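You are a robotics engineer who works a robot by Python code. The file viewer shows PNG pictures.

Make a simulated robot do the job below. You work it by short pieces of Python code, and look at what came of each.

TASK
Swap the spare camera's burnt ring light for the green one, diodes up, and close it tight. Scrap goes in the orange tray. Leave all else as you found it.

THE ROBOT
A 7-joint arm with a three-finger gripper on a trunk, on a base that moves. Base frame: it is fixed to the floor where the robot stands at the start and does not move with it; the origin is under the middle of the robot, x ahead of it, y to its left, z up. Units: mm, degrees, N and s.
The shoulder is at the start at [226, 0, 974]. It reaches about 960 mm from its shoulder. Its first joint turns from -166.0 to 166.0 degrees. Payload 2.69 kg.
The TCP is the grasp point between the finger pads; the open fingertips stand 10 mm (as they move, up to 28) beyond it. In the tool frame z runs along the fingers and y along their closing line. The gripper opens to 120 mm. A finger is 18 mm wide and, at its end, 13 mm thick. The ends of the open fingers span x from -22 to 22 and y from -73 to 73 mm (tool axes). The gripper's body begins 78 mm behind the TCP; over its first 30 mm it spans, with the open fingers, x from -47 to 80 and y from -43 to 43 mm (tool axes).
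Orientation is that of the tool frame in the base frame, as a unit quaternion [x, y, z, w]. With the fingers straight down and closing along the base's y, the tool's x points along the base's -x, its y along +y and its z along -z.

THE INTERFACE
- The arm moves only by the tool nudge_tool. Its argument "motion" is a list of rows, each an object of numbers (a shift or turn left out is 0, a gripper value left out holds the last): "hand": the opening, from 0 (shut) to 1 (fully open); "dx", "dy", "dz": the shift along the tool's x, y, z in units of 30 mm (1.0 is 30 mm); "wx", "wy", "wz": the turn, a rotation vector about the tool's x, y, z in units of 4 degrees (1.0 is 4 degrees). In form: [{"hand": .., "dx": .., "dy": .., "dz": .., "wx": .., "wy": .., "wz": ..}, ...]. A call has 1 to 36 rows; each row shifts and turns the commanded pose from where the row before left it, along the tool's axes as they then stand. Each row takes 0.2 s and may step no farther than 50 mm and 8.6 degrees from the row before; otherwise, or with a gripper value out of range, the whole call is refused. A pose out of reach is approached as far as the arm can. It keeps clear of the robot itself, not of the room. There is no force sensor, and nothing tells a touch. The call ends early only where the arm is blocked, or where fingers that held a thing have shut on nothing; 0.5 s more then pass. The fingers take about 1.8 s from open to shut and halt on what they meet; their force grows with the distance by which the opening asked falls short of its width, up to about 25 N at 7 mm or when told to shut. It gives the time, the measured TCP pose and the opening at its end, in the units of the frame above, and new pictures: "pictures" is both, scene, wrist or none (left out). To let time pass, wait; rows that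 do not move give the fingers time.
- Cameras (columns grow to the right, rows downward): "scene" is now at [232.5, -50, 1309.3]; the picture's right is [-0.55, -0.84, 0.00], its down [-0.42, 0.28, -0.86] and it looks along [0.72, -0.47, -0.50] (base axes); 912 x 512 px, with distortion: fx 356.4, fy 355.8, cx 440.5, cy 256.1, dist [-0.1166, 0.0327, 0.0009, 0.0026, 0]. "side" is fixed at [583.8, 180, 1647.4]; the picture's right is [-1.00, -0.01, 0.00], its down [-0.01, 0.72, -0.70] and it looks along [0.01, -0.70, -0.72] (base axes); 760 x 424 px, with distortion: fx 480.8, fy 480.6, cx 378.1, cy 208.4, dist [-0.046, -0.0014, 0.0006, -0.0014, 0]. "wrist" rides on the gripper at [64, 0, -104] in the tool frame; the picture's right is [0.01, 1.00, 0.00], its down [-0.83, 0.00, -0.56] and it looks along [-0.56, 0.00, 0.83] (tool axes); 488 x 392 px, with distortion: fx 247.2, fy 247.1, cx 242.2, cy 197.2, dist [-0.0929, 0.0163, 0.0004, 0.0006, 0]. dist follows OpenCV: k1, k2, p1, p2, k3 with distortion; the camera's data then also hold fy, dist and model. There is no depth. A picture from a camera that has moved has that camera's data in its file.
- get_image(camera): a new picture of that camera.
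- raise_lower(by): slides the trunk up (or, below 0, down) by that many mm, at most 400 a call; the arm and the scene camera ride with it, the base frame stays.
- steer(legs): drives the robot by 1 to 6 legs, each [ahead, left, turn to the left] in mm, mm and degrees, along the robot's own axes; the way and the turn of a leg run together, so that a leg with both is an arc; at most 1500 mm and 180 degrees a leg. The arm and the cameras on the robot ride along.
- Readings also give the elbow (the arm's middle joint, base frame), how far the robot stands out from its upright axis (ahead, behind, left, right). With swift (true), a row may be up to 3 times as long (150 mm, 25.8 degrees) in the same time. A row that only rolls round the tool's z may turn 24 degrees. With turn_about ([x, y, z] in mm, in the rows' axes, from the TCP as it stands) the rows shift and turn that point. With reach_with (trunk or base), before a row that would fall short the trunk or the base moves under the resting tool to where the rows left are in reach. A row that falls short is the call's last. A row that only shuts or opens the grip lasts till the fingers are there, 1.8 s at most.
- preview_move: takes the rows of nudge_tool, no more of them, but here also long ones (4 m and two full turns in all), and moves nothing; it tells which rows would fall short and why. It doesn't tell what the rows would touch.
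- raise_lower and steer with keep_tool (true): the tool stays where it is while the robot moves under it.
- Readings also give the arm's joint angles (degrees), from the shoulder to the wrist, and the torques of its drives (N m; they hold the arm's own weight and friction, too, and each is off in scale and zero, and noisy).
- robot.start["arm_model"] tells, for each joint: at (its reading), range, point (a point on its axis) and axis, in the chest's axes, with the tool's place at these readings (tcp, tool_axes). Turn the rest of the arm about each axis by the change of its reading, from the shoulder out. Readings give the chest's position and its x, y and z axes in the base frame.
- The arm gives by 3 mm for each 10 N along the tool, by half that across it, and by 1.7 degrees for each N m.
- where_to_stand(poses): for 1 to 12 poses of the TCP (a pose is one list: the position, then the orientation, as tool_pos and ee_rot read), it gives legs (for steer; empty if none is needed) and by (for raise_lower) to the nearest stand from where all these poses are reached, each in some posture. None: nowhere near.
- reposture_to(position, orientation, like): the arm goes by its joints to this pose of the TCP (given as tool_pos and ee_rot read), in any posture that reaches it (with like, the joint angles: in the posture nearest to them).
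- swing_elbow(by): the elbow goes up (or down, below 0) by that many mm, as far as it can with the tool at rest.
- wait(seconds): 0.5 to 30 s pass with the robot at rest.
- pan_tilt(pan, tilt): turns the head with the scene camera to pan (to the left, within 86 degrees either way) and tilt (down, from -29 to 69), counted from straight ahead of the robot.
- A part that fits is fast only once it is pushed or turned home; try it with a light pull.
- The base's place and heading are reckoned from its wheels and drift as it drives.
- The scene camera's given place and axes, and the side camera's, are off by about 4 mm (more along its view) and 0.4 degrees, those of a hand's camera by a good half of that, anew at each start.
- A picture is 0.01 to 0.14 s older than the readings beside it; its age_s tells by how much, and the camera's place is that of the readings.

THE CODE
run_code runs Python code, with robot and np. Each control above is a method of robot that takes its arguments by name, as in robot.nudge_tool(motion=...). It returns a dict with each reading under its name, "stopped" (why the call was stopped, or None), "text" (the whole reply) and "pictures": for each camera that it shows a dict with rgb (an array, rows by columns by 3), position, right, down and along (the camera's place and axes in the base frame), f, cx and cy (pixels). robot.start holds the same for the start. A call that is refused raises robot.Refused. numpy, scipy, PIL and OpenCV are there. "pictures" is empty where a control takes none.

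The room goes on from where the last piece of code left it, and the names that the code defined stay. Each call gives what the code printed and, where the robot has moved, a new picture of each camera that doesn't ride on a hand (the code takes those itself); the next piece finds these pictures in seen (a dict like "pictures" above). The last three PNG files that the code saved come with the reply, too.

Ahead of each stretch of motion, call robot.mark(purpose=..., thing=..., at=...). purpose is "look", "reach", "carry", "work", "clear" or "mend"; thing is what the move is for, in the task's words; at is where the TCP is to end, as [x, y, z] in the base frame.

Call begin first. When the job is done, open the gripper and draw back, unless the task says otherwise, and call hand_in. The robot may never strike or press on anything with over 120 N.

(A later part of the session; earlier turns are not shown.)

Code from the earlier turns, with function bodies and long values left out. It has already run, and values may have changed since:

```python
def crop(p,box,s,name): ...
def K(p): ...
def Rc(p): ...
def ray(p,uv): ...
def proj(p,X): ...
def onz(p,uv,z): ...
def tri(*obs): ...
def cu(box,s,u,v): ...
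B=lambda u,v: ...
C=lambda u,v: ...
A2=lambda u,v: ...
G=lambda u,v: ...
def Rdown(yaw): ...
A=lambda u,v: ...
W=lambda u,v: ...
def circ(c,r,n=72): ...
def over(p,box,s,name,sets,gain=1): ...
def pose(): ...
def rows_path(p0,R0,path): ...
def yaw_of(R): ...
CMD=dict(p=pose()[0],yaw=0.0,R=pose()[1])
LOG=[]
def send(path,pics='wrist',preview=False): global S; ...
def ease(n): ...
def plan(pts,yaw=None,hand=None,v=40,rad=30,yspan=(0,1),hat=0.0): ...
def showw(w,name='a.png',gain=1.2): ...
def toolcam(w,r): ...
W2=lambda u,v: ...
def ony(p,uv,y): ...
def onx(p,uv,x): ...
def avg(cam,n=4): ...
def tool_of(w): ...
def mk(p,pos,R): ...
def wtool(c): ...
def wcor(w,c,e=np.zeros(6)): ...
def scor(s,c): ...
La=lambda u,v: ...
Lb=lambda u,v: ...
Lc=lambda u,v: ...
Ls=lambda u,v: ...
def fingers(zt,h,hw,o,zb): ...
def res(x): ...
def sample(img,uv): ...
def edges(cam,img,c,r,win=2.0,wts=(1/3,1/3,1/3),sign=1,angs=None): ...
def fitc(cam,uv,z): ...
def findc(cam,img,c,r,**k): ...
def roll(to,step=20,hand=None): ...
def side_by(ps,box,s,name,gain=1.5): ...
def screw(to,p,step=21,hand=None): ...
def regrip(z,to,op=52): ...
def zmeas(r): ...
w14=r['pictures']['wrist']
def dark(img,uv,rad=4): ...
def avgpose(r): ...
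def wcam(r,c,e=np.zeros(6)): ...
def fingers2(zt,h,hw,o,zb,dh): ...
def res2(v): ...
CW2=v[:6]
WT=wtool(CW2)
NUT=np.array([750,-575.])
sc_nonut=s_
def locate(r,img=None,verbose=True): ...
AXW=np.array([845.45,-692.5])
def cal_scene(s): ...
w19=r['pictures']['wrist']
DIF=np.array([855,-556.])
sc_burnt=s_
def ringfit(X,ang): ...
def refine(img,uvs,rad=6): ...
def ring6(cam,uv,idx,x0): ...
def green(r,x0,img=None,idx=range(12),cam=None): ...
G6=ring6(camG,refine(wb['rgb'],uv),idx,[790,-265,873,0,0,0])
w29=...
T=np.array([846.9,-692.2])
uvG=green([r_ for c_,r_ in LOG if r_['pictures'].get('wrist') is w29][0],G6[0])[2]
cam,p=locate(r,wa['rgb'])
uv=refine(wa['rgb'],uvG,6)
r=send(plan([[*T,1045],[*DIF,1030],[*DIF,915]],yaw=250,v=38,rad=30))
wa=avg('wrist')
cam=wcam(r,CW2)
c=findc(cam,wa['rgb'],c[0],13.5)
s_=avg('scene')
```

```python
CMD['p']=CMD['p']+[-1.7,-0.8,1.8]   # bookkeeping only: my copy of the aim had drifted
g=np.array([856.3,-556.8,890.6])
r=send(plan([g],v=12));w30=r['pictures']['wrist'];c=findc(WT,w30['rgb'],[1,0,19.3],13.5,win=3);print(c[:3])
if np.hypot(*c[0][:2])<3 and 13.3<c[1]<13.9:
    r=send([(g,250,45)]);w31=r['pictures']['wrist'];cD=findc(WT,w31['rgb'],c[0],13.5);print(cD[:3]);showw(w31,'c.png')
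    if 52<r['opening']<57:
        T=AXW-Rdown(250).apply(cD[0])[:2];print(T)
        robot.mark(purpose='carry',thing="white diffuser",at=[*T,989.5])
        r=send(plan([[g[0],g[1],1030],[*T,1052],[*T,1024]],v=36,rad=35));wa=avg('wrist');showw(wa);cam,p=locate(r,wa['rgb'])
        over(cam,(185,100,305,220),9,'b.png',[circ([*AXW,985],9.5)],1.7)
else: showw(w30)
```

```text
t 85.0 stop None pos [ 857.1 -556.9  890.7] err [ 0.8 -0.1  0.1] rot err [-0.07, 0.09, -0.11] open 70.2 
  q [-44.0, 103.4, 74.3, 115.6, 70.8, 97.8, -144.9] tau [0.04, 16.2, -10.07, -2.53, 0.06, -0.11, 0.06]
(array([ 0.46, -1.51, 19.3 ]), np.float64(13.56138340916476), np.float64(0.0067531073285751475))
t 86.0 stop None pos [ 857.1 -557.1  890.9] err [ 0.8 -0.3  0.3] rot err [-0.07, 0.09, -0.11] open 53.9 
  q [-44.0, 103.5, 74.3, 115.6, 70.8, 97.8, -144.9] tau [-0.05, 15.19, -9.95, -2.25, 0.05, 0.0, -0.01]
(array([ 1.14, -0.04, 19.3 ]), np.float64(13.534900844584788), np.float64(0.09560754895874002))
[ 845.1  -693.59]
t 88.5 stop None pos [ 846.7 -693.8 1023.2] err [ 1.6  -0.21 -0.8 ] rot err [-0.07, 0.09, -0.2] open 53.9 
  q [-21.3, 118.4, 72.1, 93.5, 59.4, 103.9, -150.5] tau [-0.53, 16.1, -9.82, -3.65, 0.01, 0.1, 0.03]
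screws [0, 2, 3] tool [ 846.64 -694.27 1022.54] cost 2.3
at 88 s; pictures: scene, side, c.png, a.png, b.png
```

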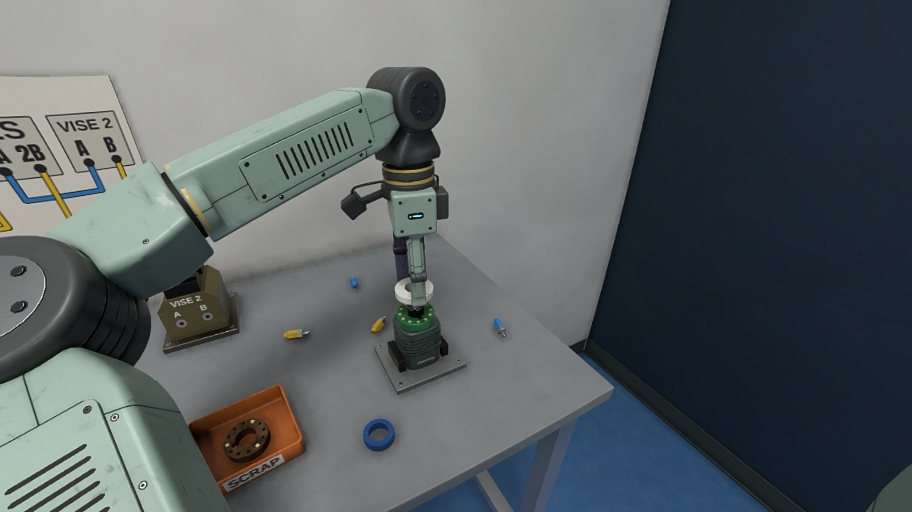

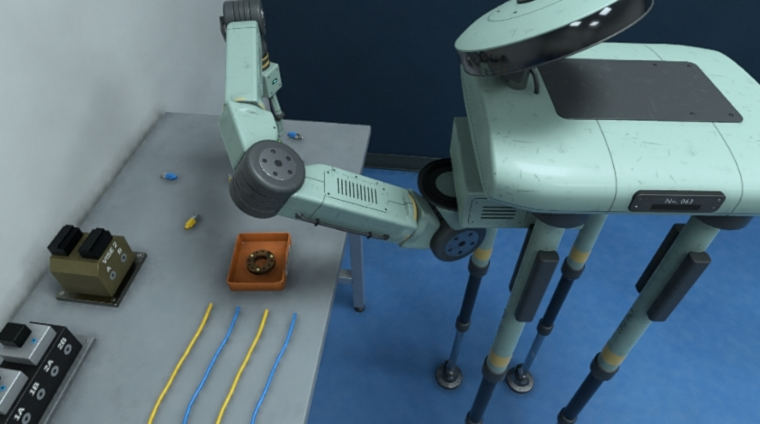

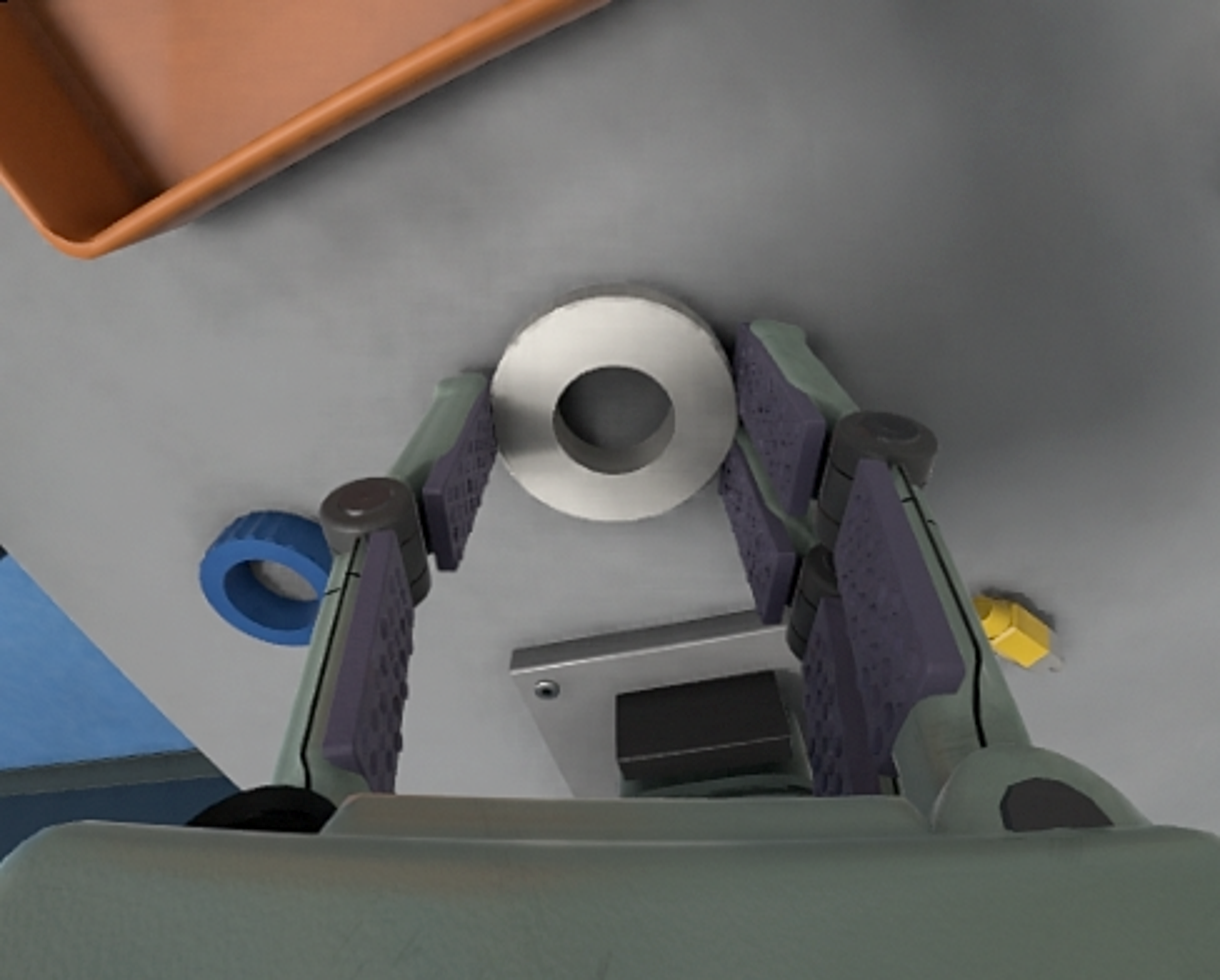

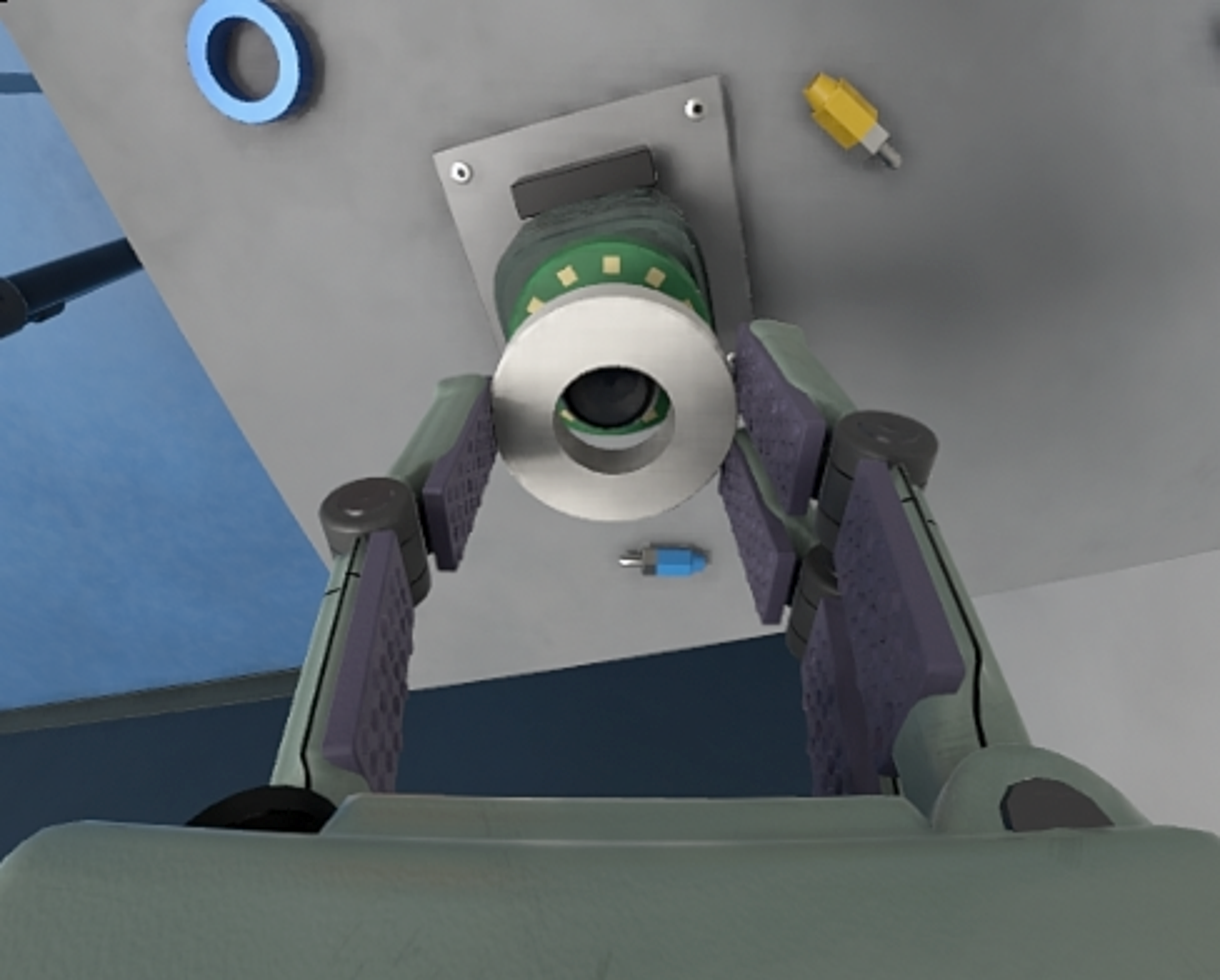

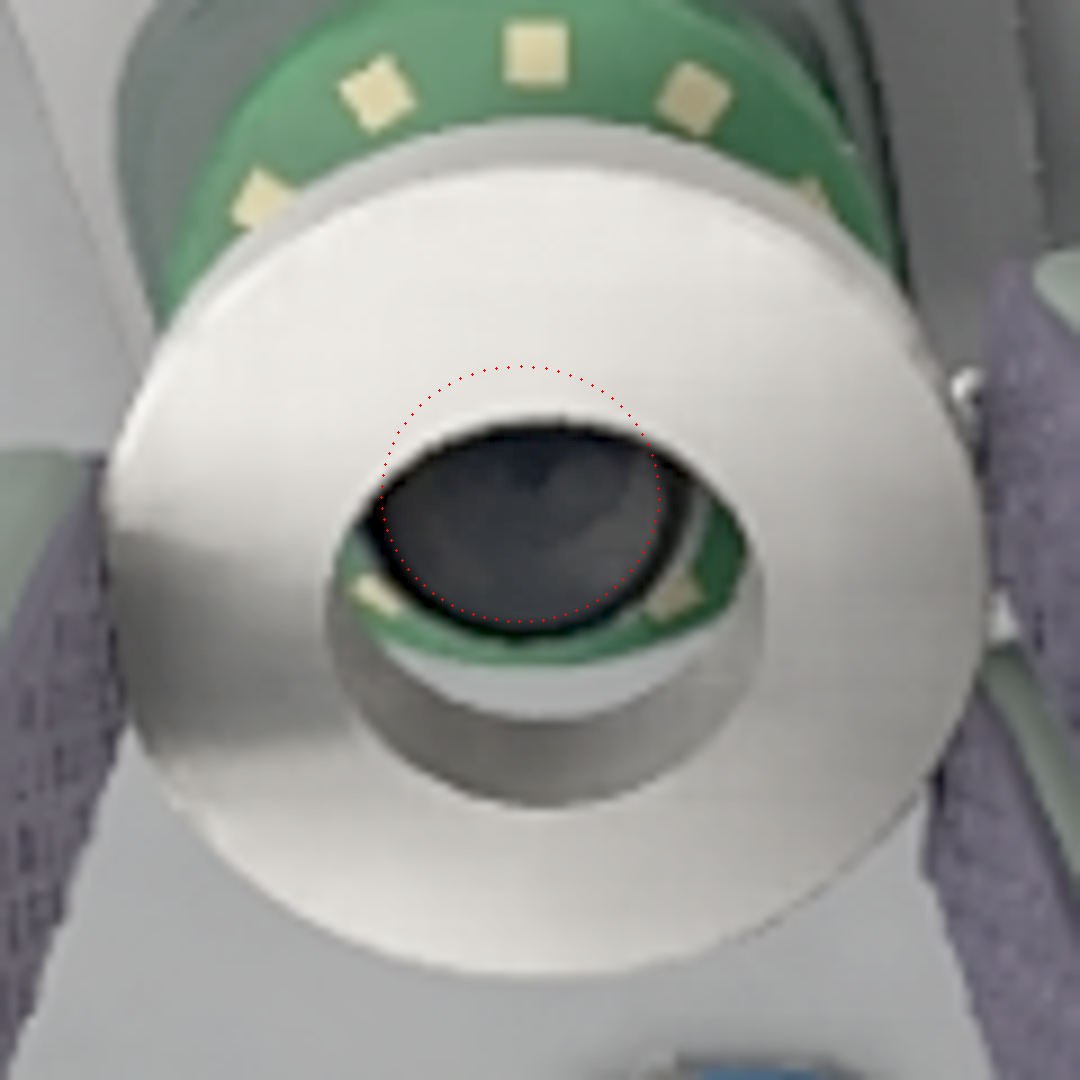

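```python
T=T+[-1.2,0.6]
r=send([(np.array([*T,z]),250,None) for z in (1021,1017,1013,1009,1005)]);cam,p=locate(r)
if not r['stopped'] and p[2]<1007.5:
    r=send([(np.array([*T,z]),250,None) for z in (1000,995,991,988.5,987)]);wa=avg('wrist');cam,p=locate(r,wa['rgb'])
side_by([w19,cam],(185,100,305,220),7,'b.png',1.5)
over(avg('scene'),(360,250,470,350),10,'c.png',[],1.3)
```

```text
t 89.9 stop None pos [ 844.6 -691.7 1003.9] err [ 0.7   1.29 -1.1 ] rot err [-0.23, 0.12, -0.27] open 53.4 
  q [-22.4, 117.2, 72.9, 96.2, 60.3, 101.9, -151.3] tau [-1.31, 15.59, -8.86, -3.66, 0.04, 0.77, 0.03]
screws [0, 2] tool [ 845.3  -692.62 1004.45] cost 1.6
t 91.1 stop None pos [ 846.4 -692.3  989.8] err [2.5  0.69 2.8 ] rot err [-0.12, -0.23, -0.11] open 52.5 
  q [-22.5, 115.6, 73.4, 98.0, 61.9, 101.0, -152.2] tau [0.98, 14.45, -8.31, -1.41, -1.02, -0.2, 0.01]
screws [0, 2] tool [ 845.5  -692.8   989.72] cost 0.8
at 91 s; pictures: scene, side, b.png, c.png
```

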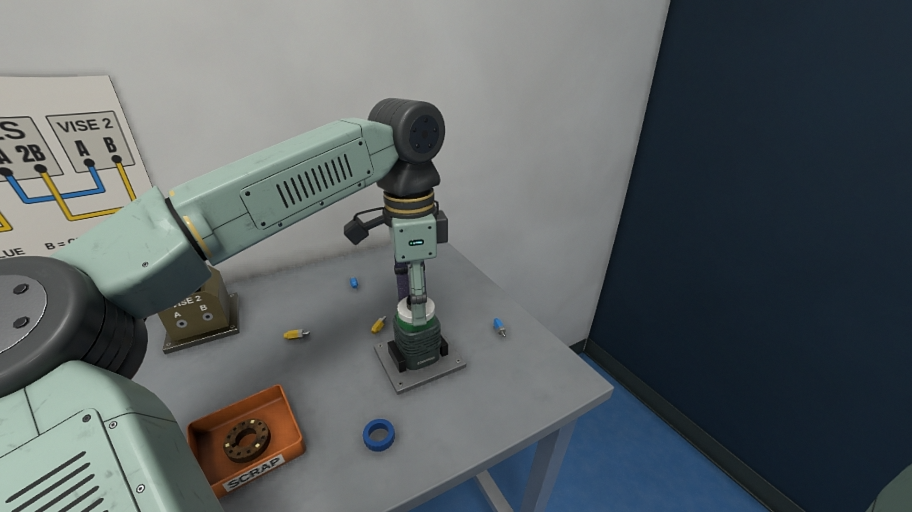

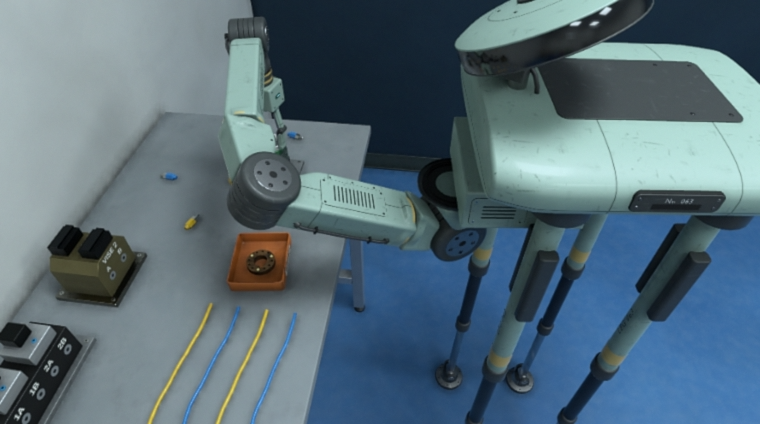

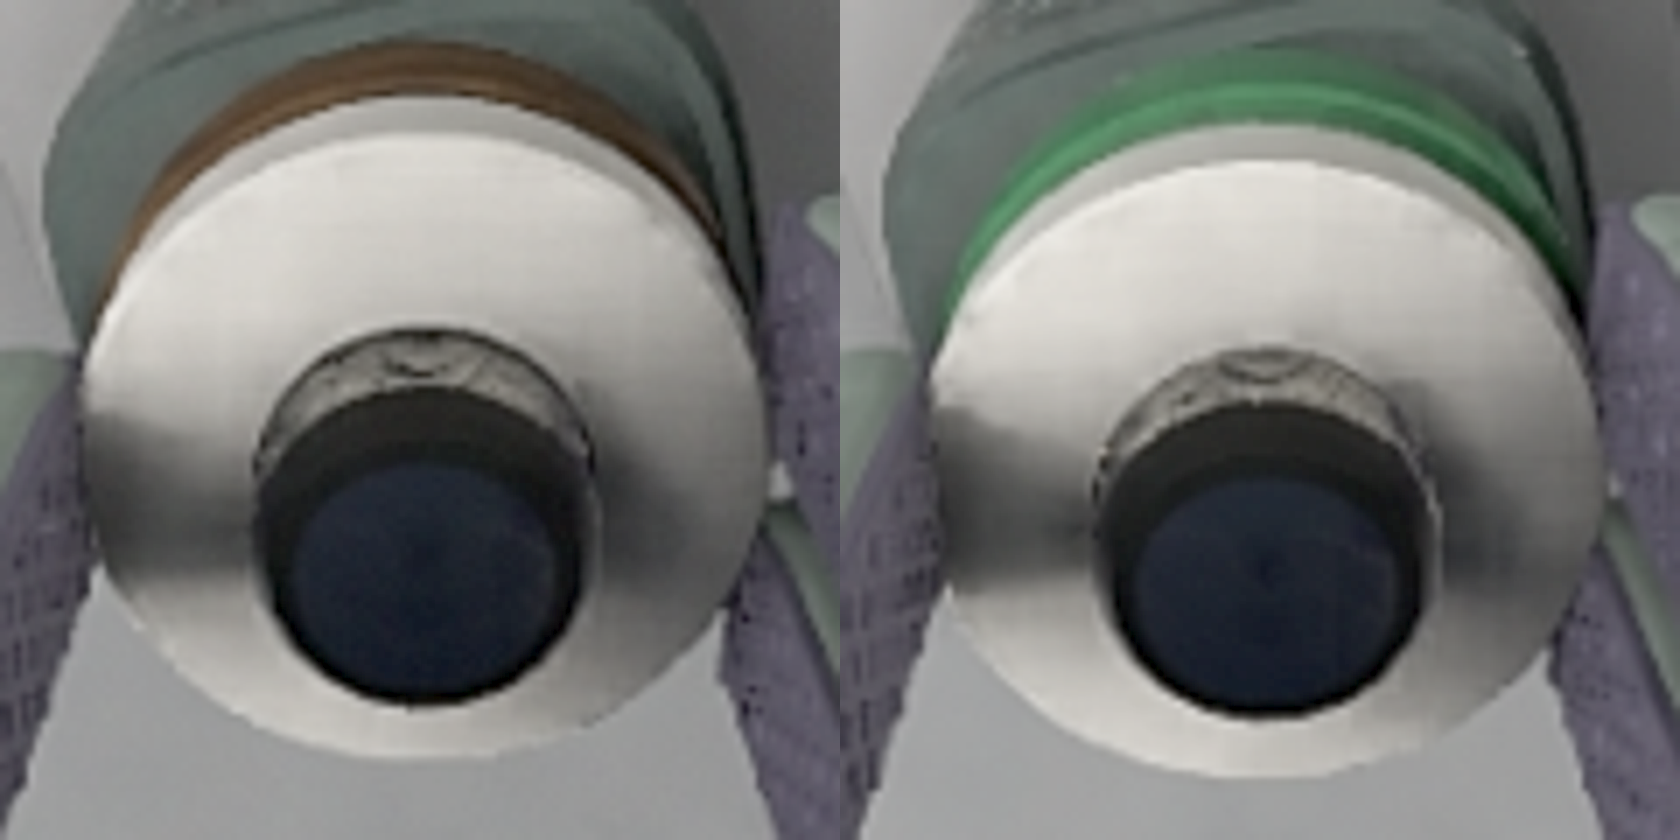

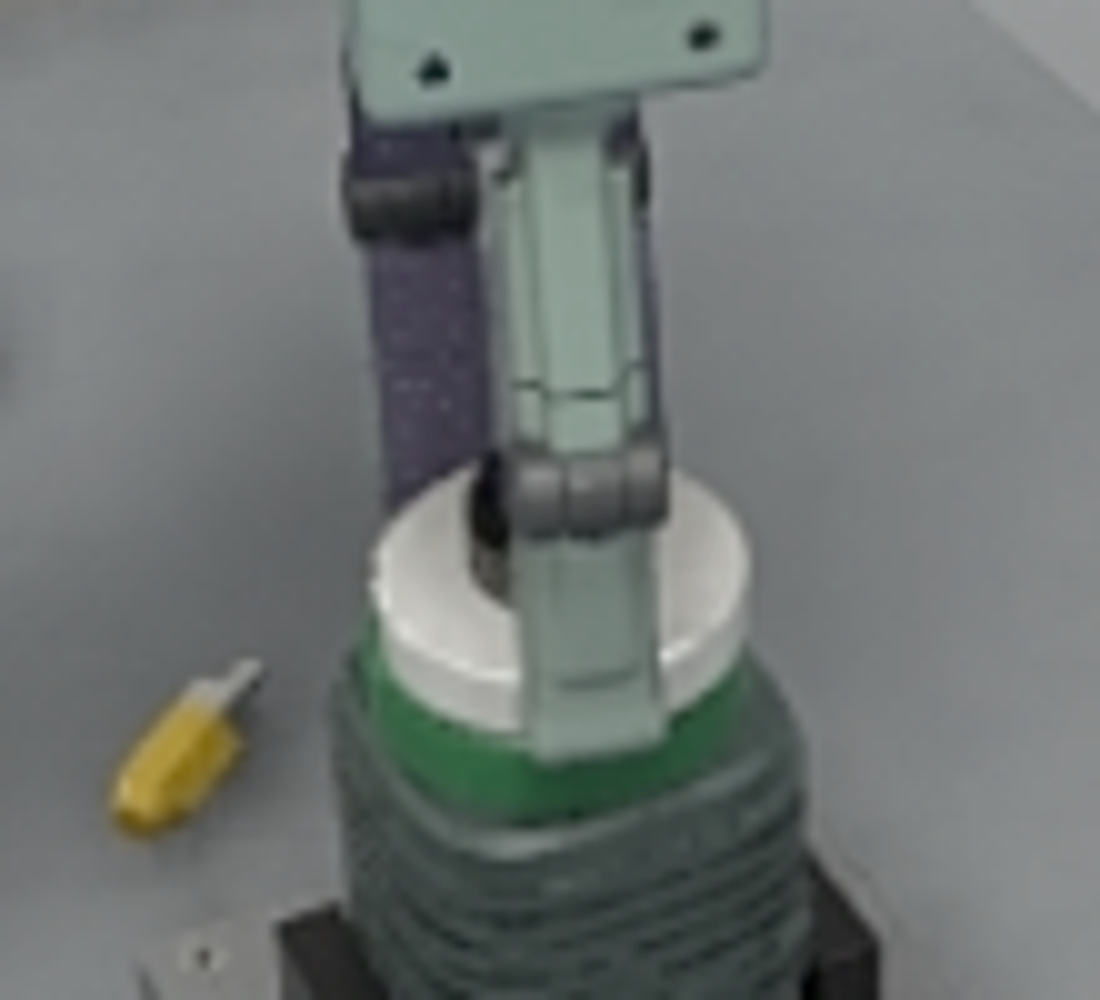

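```python
T=np.array([844.8,-692.8])
robot.mark(purpose='clear',thing="white diffuser",at=[*T,1030])
r=send([(np.array([*T,989.8]),250,None),(np.array([*T,989.8]),250,68)])
robot.mark(purpose='reach',thing="retaining nut",at=[*NUT,891])
r=send(plan([[*T,1045],[*NUT,1025],[*NUT,916]],v=38,rad=30,hand=54,hat=0.4));wa=avg('wrist');showw(wa)
cam=wcam(r,CW2);c=findc(cam,wa['rgb'],[750.6,-574.5,874],13.4,wts=(-1,0,1),win=3);print(c[:3],c[0]-avgpose(r)[0])
s_=avg('scene');side_by([sc_nonut,s_],(385,280,450,345),12,'b.png',1.6)
```

```text
t 92.0 stop None pos [ 844.5 -692.8  989.4] err [-0.3  0.  -0.4] rot err [-0.12, -0.23, -0.2] open 68.4 
  q [-22.6, 115.7, 73.3, 98.3, 61.8, 100.9, -152.3] tau [-0.27, 15.77, -9.64, -3.79, 0.03, 0.03, 0.0]
t 94.5 stop None pos [ 751.9 -573.8  913.4] err [ 1.9  1.2 -2.6] rot err [0.12, 0.23, -0.2] open 54.6 
  q [-45.8, 107.1, 66.0, 129.9, 61.3, 96.3, -159.5] tau [-0.07, 12.87, -8.94, -3.93, -0.01, -0.06, 0.09]
(array([ 749.83, -573.28,  874.  ]), np.float64(13.321234124358462), np.float64(0.014851667328431795)) [ -2.36   0.57 -38.46]
at 94 s; pictures: scene, side, a.png, b.png
```

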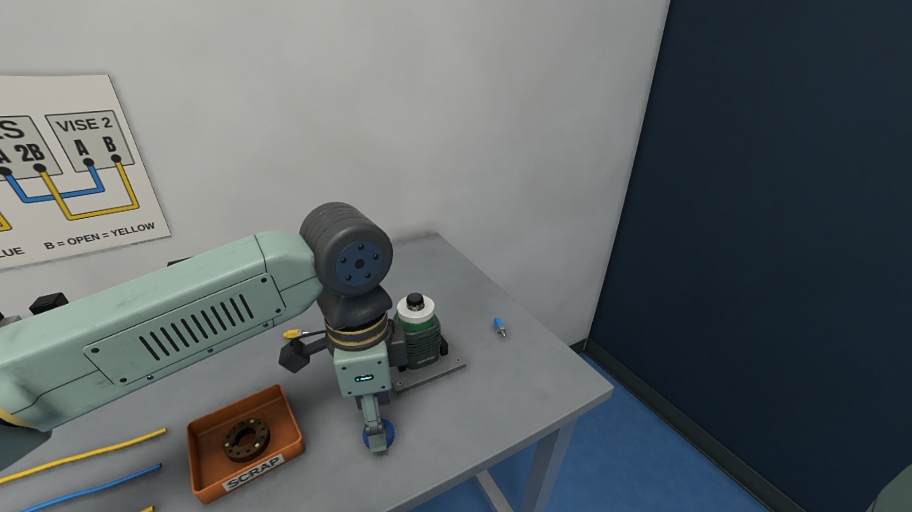

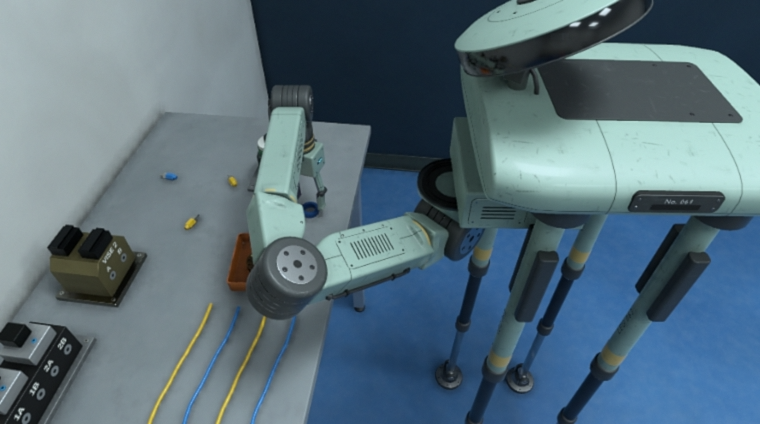

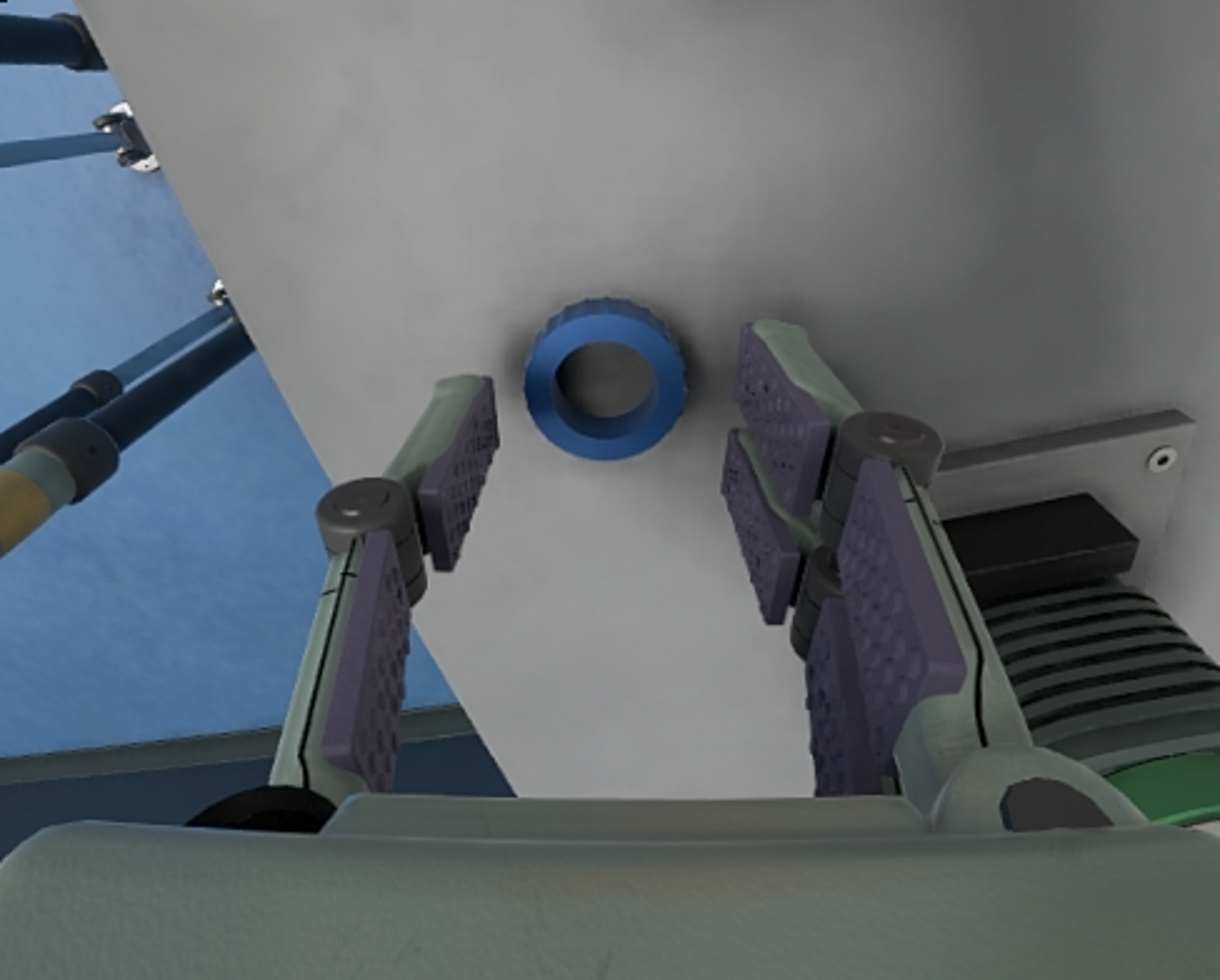

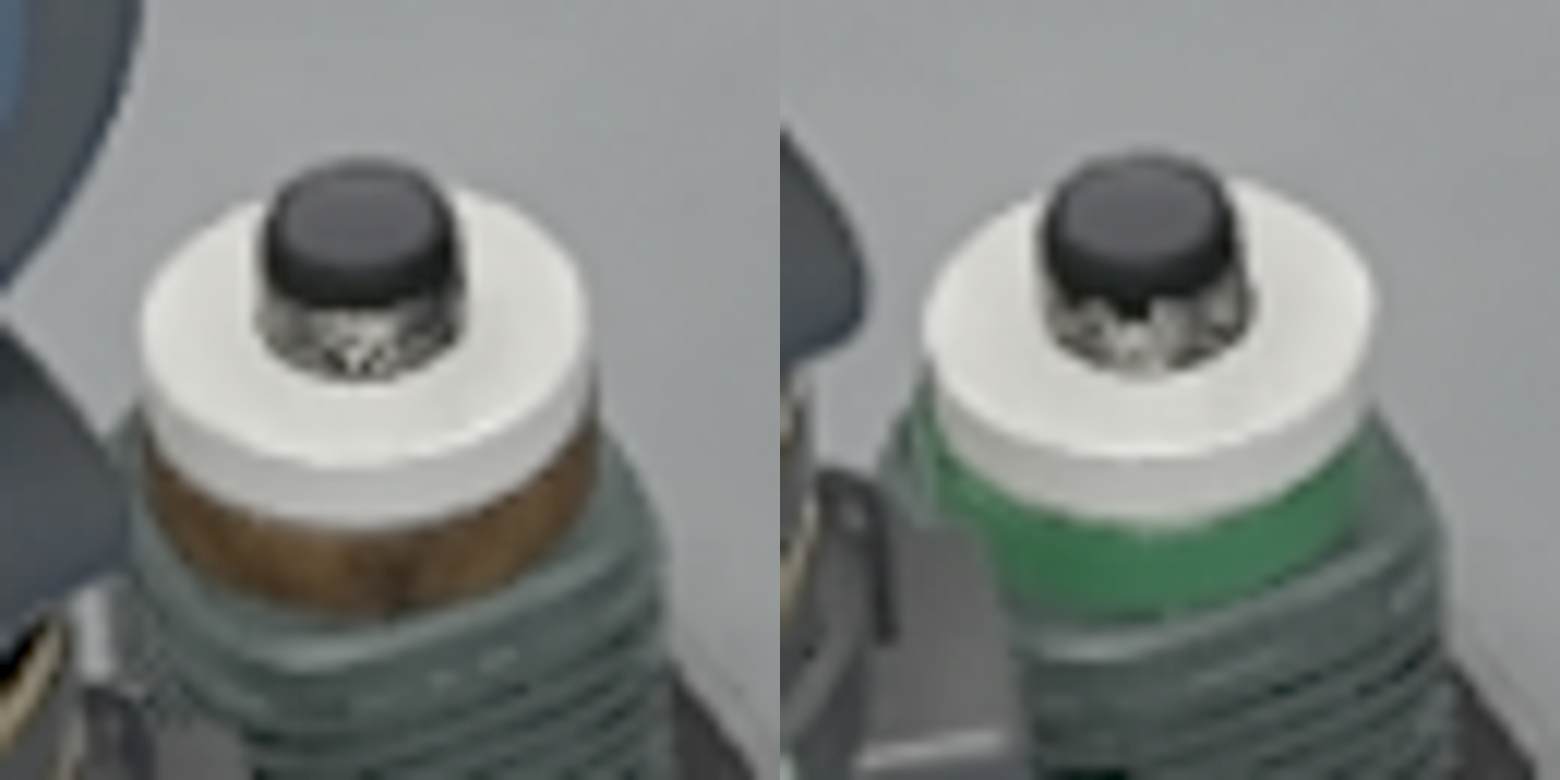

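```python
g=CMD['p']+[-2.4,-0.2,-21.8]
r=send(plan([g],v=11));w32=r['pictures']['wrist'];c=findc(WT,w32['rgb'],[1,0,16.5],13.4,wts=(-1,0,1),win=3);print(c[:3])
if np.hypot(*c[0][:2])<3 and 13.15<c[1]<13.55:
    r=send([(g,250,0)]);w33=r['pictures']['wrist'];cN=findc(WT,w33['rgb'],c[0],13.4,wts=(-1,0,1));print(cN[:3]);showw(w33,'c.png')
    if 37<r['opening']<43:
        T=AXW-Rdown(258).apply([0.8,0,0])[:2]+[-0.8,0.2];print(T)
        robot.mark(purpose='carry',thing="retaining nut",at=[*T,1004])
        r=send(plan([[g[0],g[1],1025],[*T,1052],[*T,1024]],yaw=258,v=36,rad=35,yspan=(0.5,0.95)));wa=avg('wrist');showw(wa);cam,p=locate(r,wa['rgb'])
        print(findc(WT,wa['rgb'],c[0],13.4,wts=(0,0,1))[:3])
        over(cam,(185,100,305,220),9,'b.png',[circ([*AXW,985],9.5)],1.7)
else: showw(w32)
```

```text
t 95.3 stop None pos [ 748.6 -574.7  893.5] err [ 1.   0.5 -0.7] rot err [0.09, 0.07, -0.2] open 54.6 
  q [-46.1, 106.2, 68.2, 132.2, 63.3, 94.4, -160.4] tau [-0.77, 11.96, -8.3, -3.52, 0.0, -0.03, 0.07]
(array([ 2.44,  1.55, 16.5 ]), np.float64(13.001830466795965), np.float64(0.018368377413102266))
at 95 s; pictures: scene, side, a.png
```

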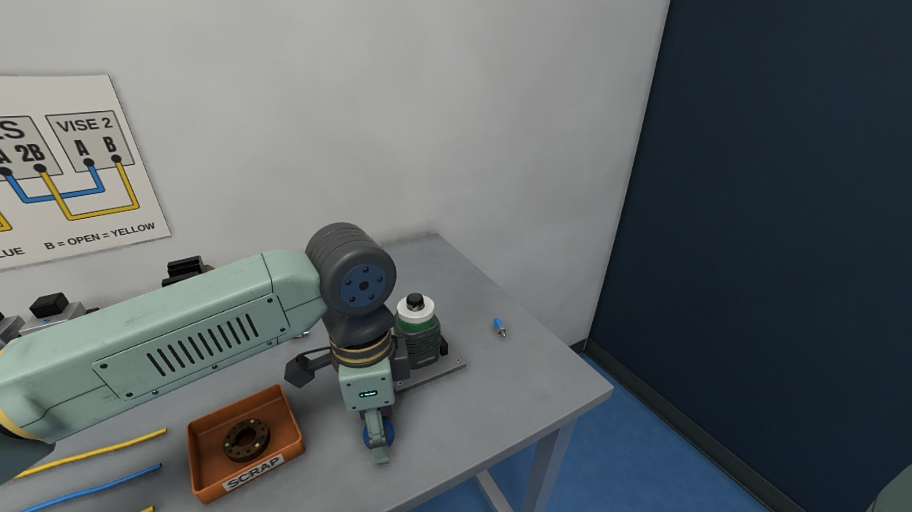

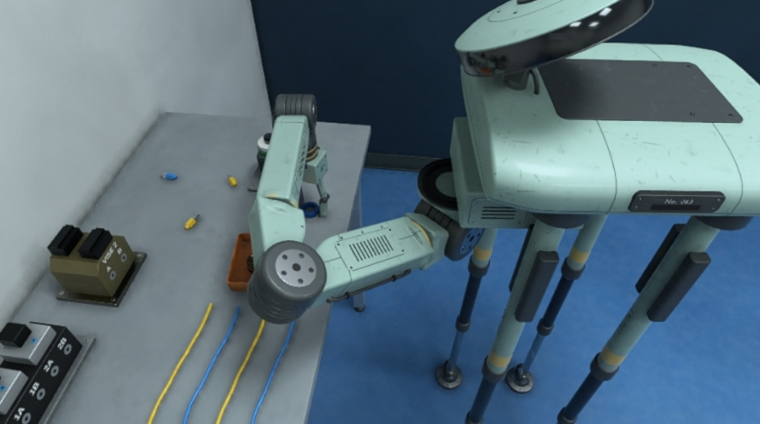

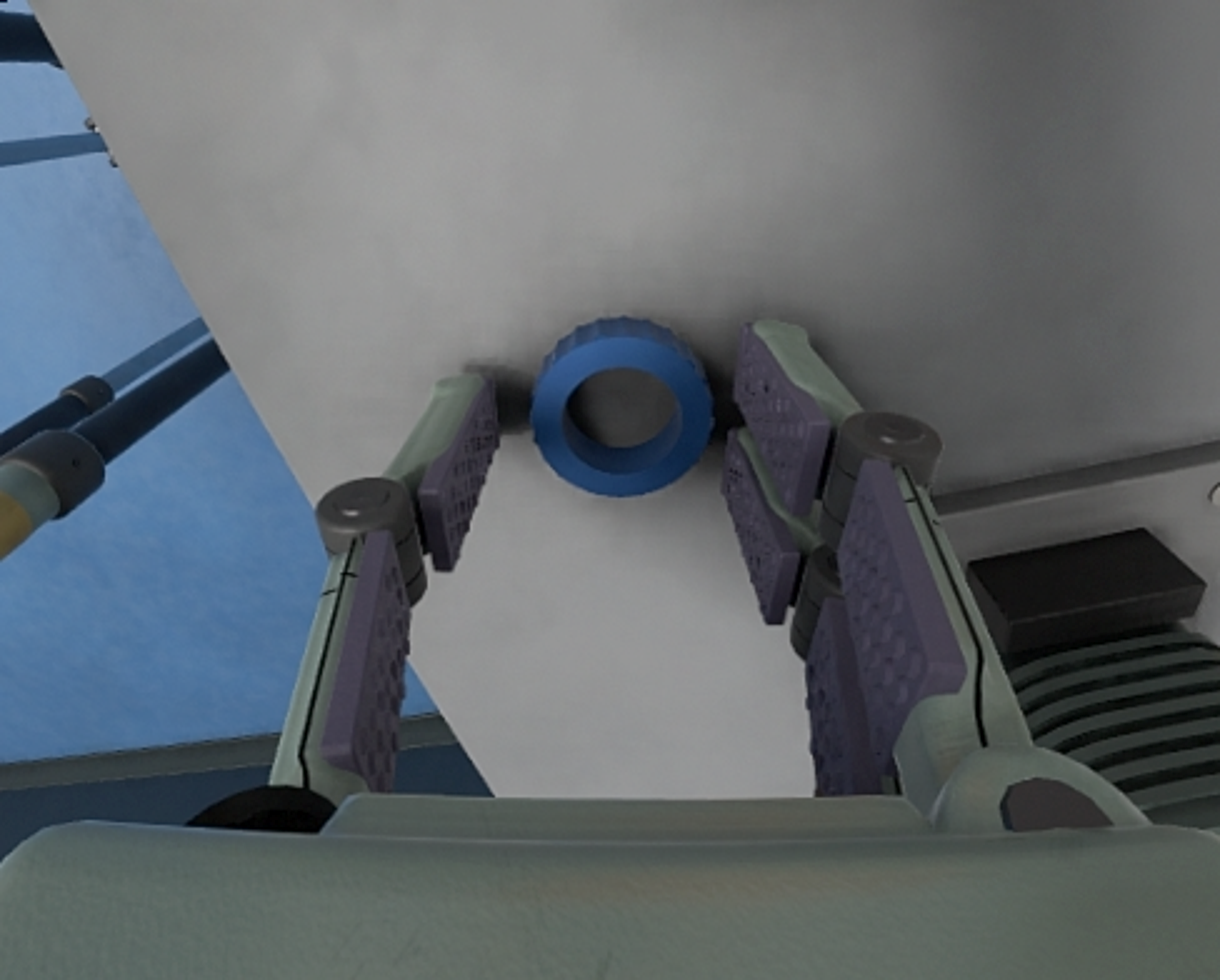

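```python
g=CMD['p']+[1.2,-0.4,-2.5]
r=send([(g,250,48),(g,250,0)]);w33=r['pictures']['wrist'];cN=findc(WT,w33['rgb'],[1,0,16.5],13.4,wts=(-1,0,1));print(cN[:3]);showw(w33,'c.png')
if 37<r['opening']<43:
    T=AXW-Rdown(258).apply([0.8,0,0])[:2]+[-0.8,0.2];print(T)
    robot.mark(purpose='carry',thing="retaining nut",at=[*T,1004])
    r=send(plan([[g[0],g[1],1025],[*T,1052],[*T,1024]],yaw=258,v=36,rad=35,yspan=(0.5,0.95)));wa=avg('wrist');showw(wa);cam,p=locate(r,wa['rgb'])
    print(findc(WT,wa['rgb'],cN[0],13.4,wts=(0,0,1))[:3])
    over(cam,(185,100,305,220),9,'b.png',[circ([*AXW,985],9.5)],1.7)
```

```text
t 96.5 stop None pos [ 749.3 -574.4  890.3] err [ 0.5  1.2 -1.4] rot err [0.09, 0.07, -0.2] open 38.9 
  q [-46.0, 106.0, 68.8, 132.3, 63.8, 94.1, -160.3] tau [0.01, 13.01, -8.62, -3.52, 0.0, 0.01, -0.02]
(array([ 0.54, -0.04, 16.5 ]), np.float64(13.409001366426004), np.float64(0.09687345670843506))
[ 844.48 -693.08]
t 99.1 stop None pos [ 847.5 -692.  1021.5] err [ 3.02  1.08 -2.5 ] rot err [-0.16, 0.02, -0.02] open 38.9 
  q [-22.2, 120.1, 73.6, 93.8, 58.0, 102.0, -157.7] tau [-0.43, 15.4, -9.69, -3.96, 0.02, -0.06, 0.06]
screws [0, 2] tool [ 846.59 -693.62 1021.77] cost 1.2
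(array([ 0.56, -0.15, 16.5 ]), np.float64(13.320644896625595), np.float64(0.14938604787419418))
at 99 s; pictures: scene, side, c.png, a.png, b.png
```

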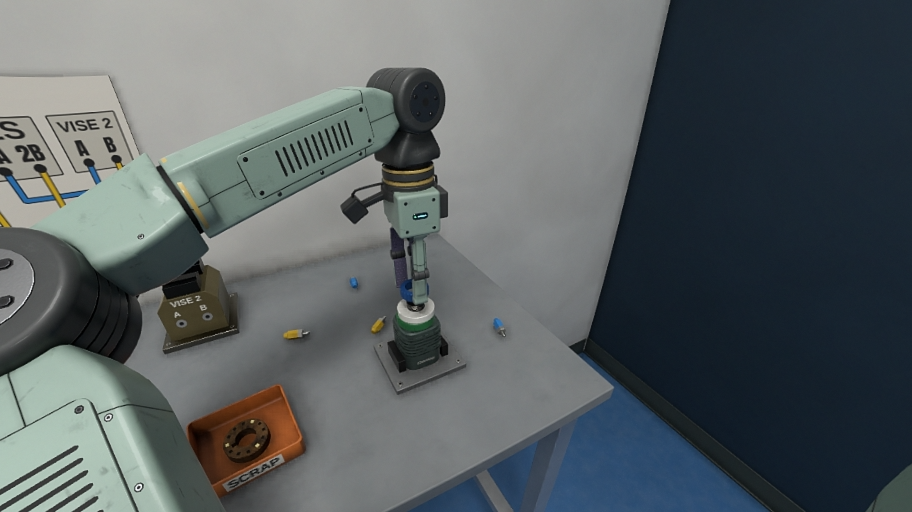

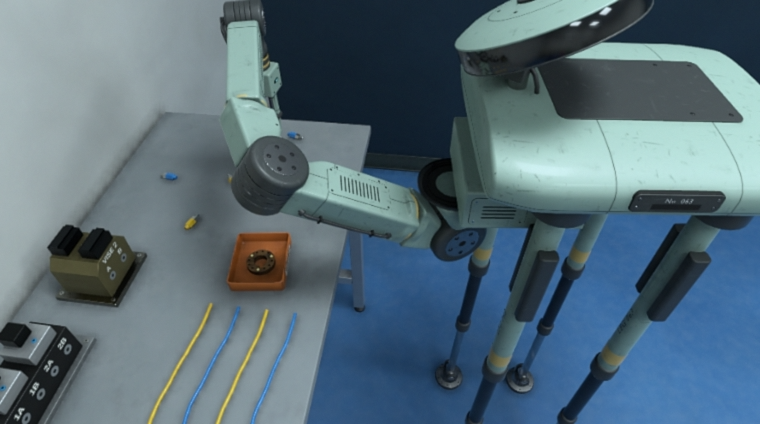

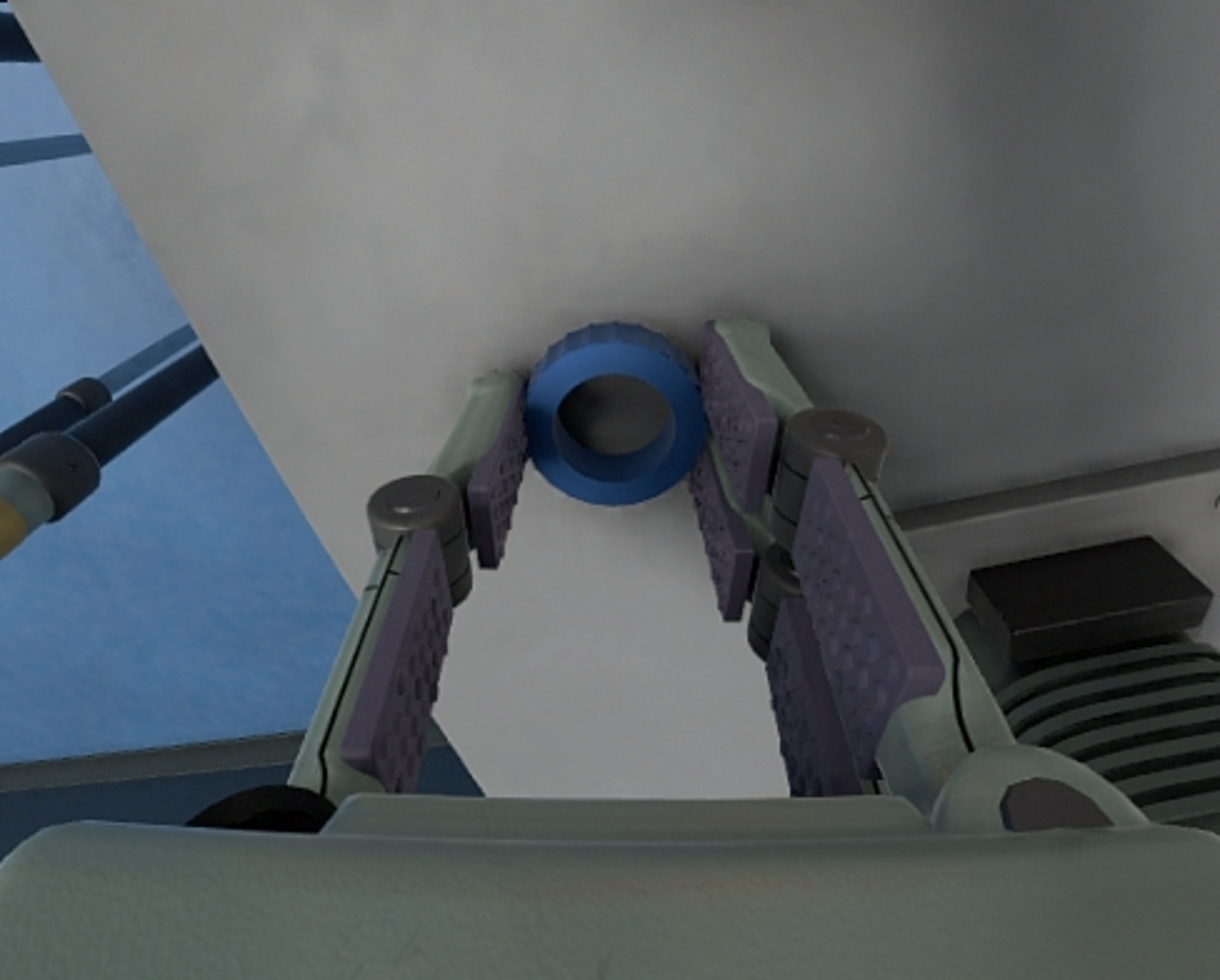

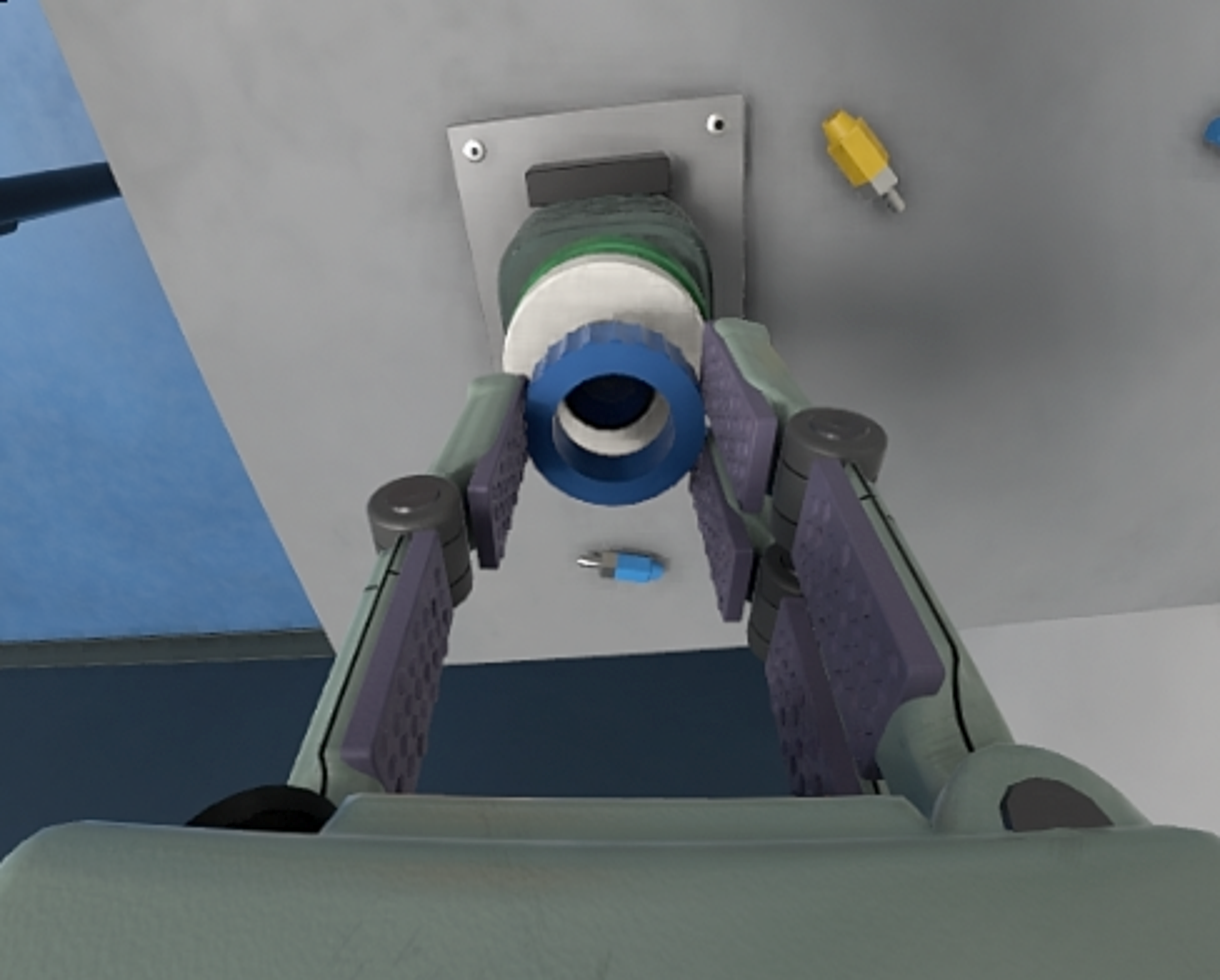

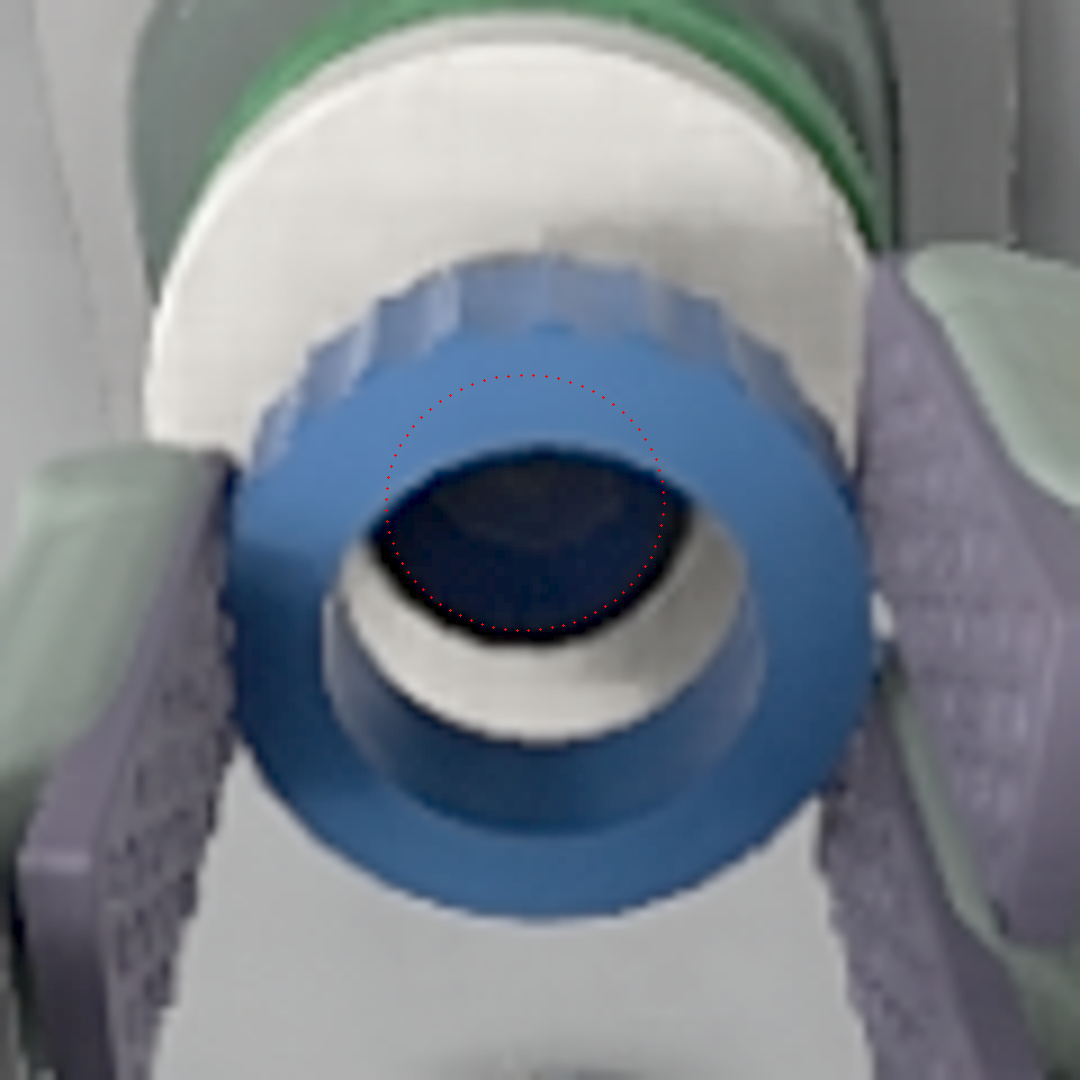

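```python
T=T+[-0.6,-0.1]
r=send([(np.array([*T,z]),258,None) for z in (1020,1016,1012,1008,1005,1003)]);wa=avg('wrist');cam,p=locate(r,wa['rgb']);w34=wa
side_by([w14,wa],(195,95,297,210),8,'b.png',1.8);over(avg('scene'),(360,250,470,350),10,'c.png',[],1.3)
```

```text
t 100.5 stop None pos [ 846.4 -692.1 1004.3] err [2.52 1.08 1.3 ] rot err [-0.0, -0.0, -0.02] open 38.9 
  q [-22.7, 119.1, 74.6, 96.0, 58.8, 100.4, -158.4] tau [1.69, 14.71, -7.9, -2.49, -0.46, -0.52, -0.05]
screws [0, 2] tool [ 845.58 -693.12 1004.4 ] cost 2.0
at 101 s; pictures: scene, side, b.png, c.png
```

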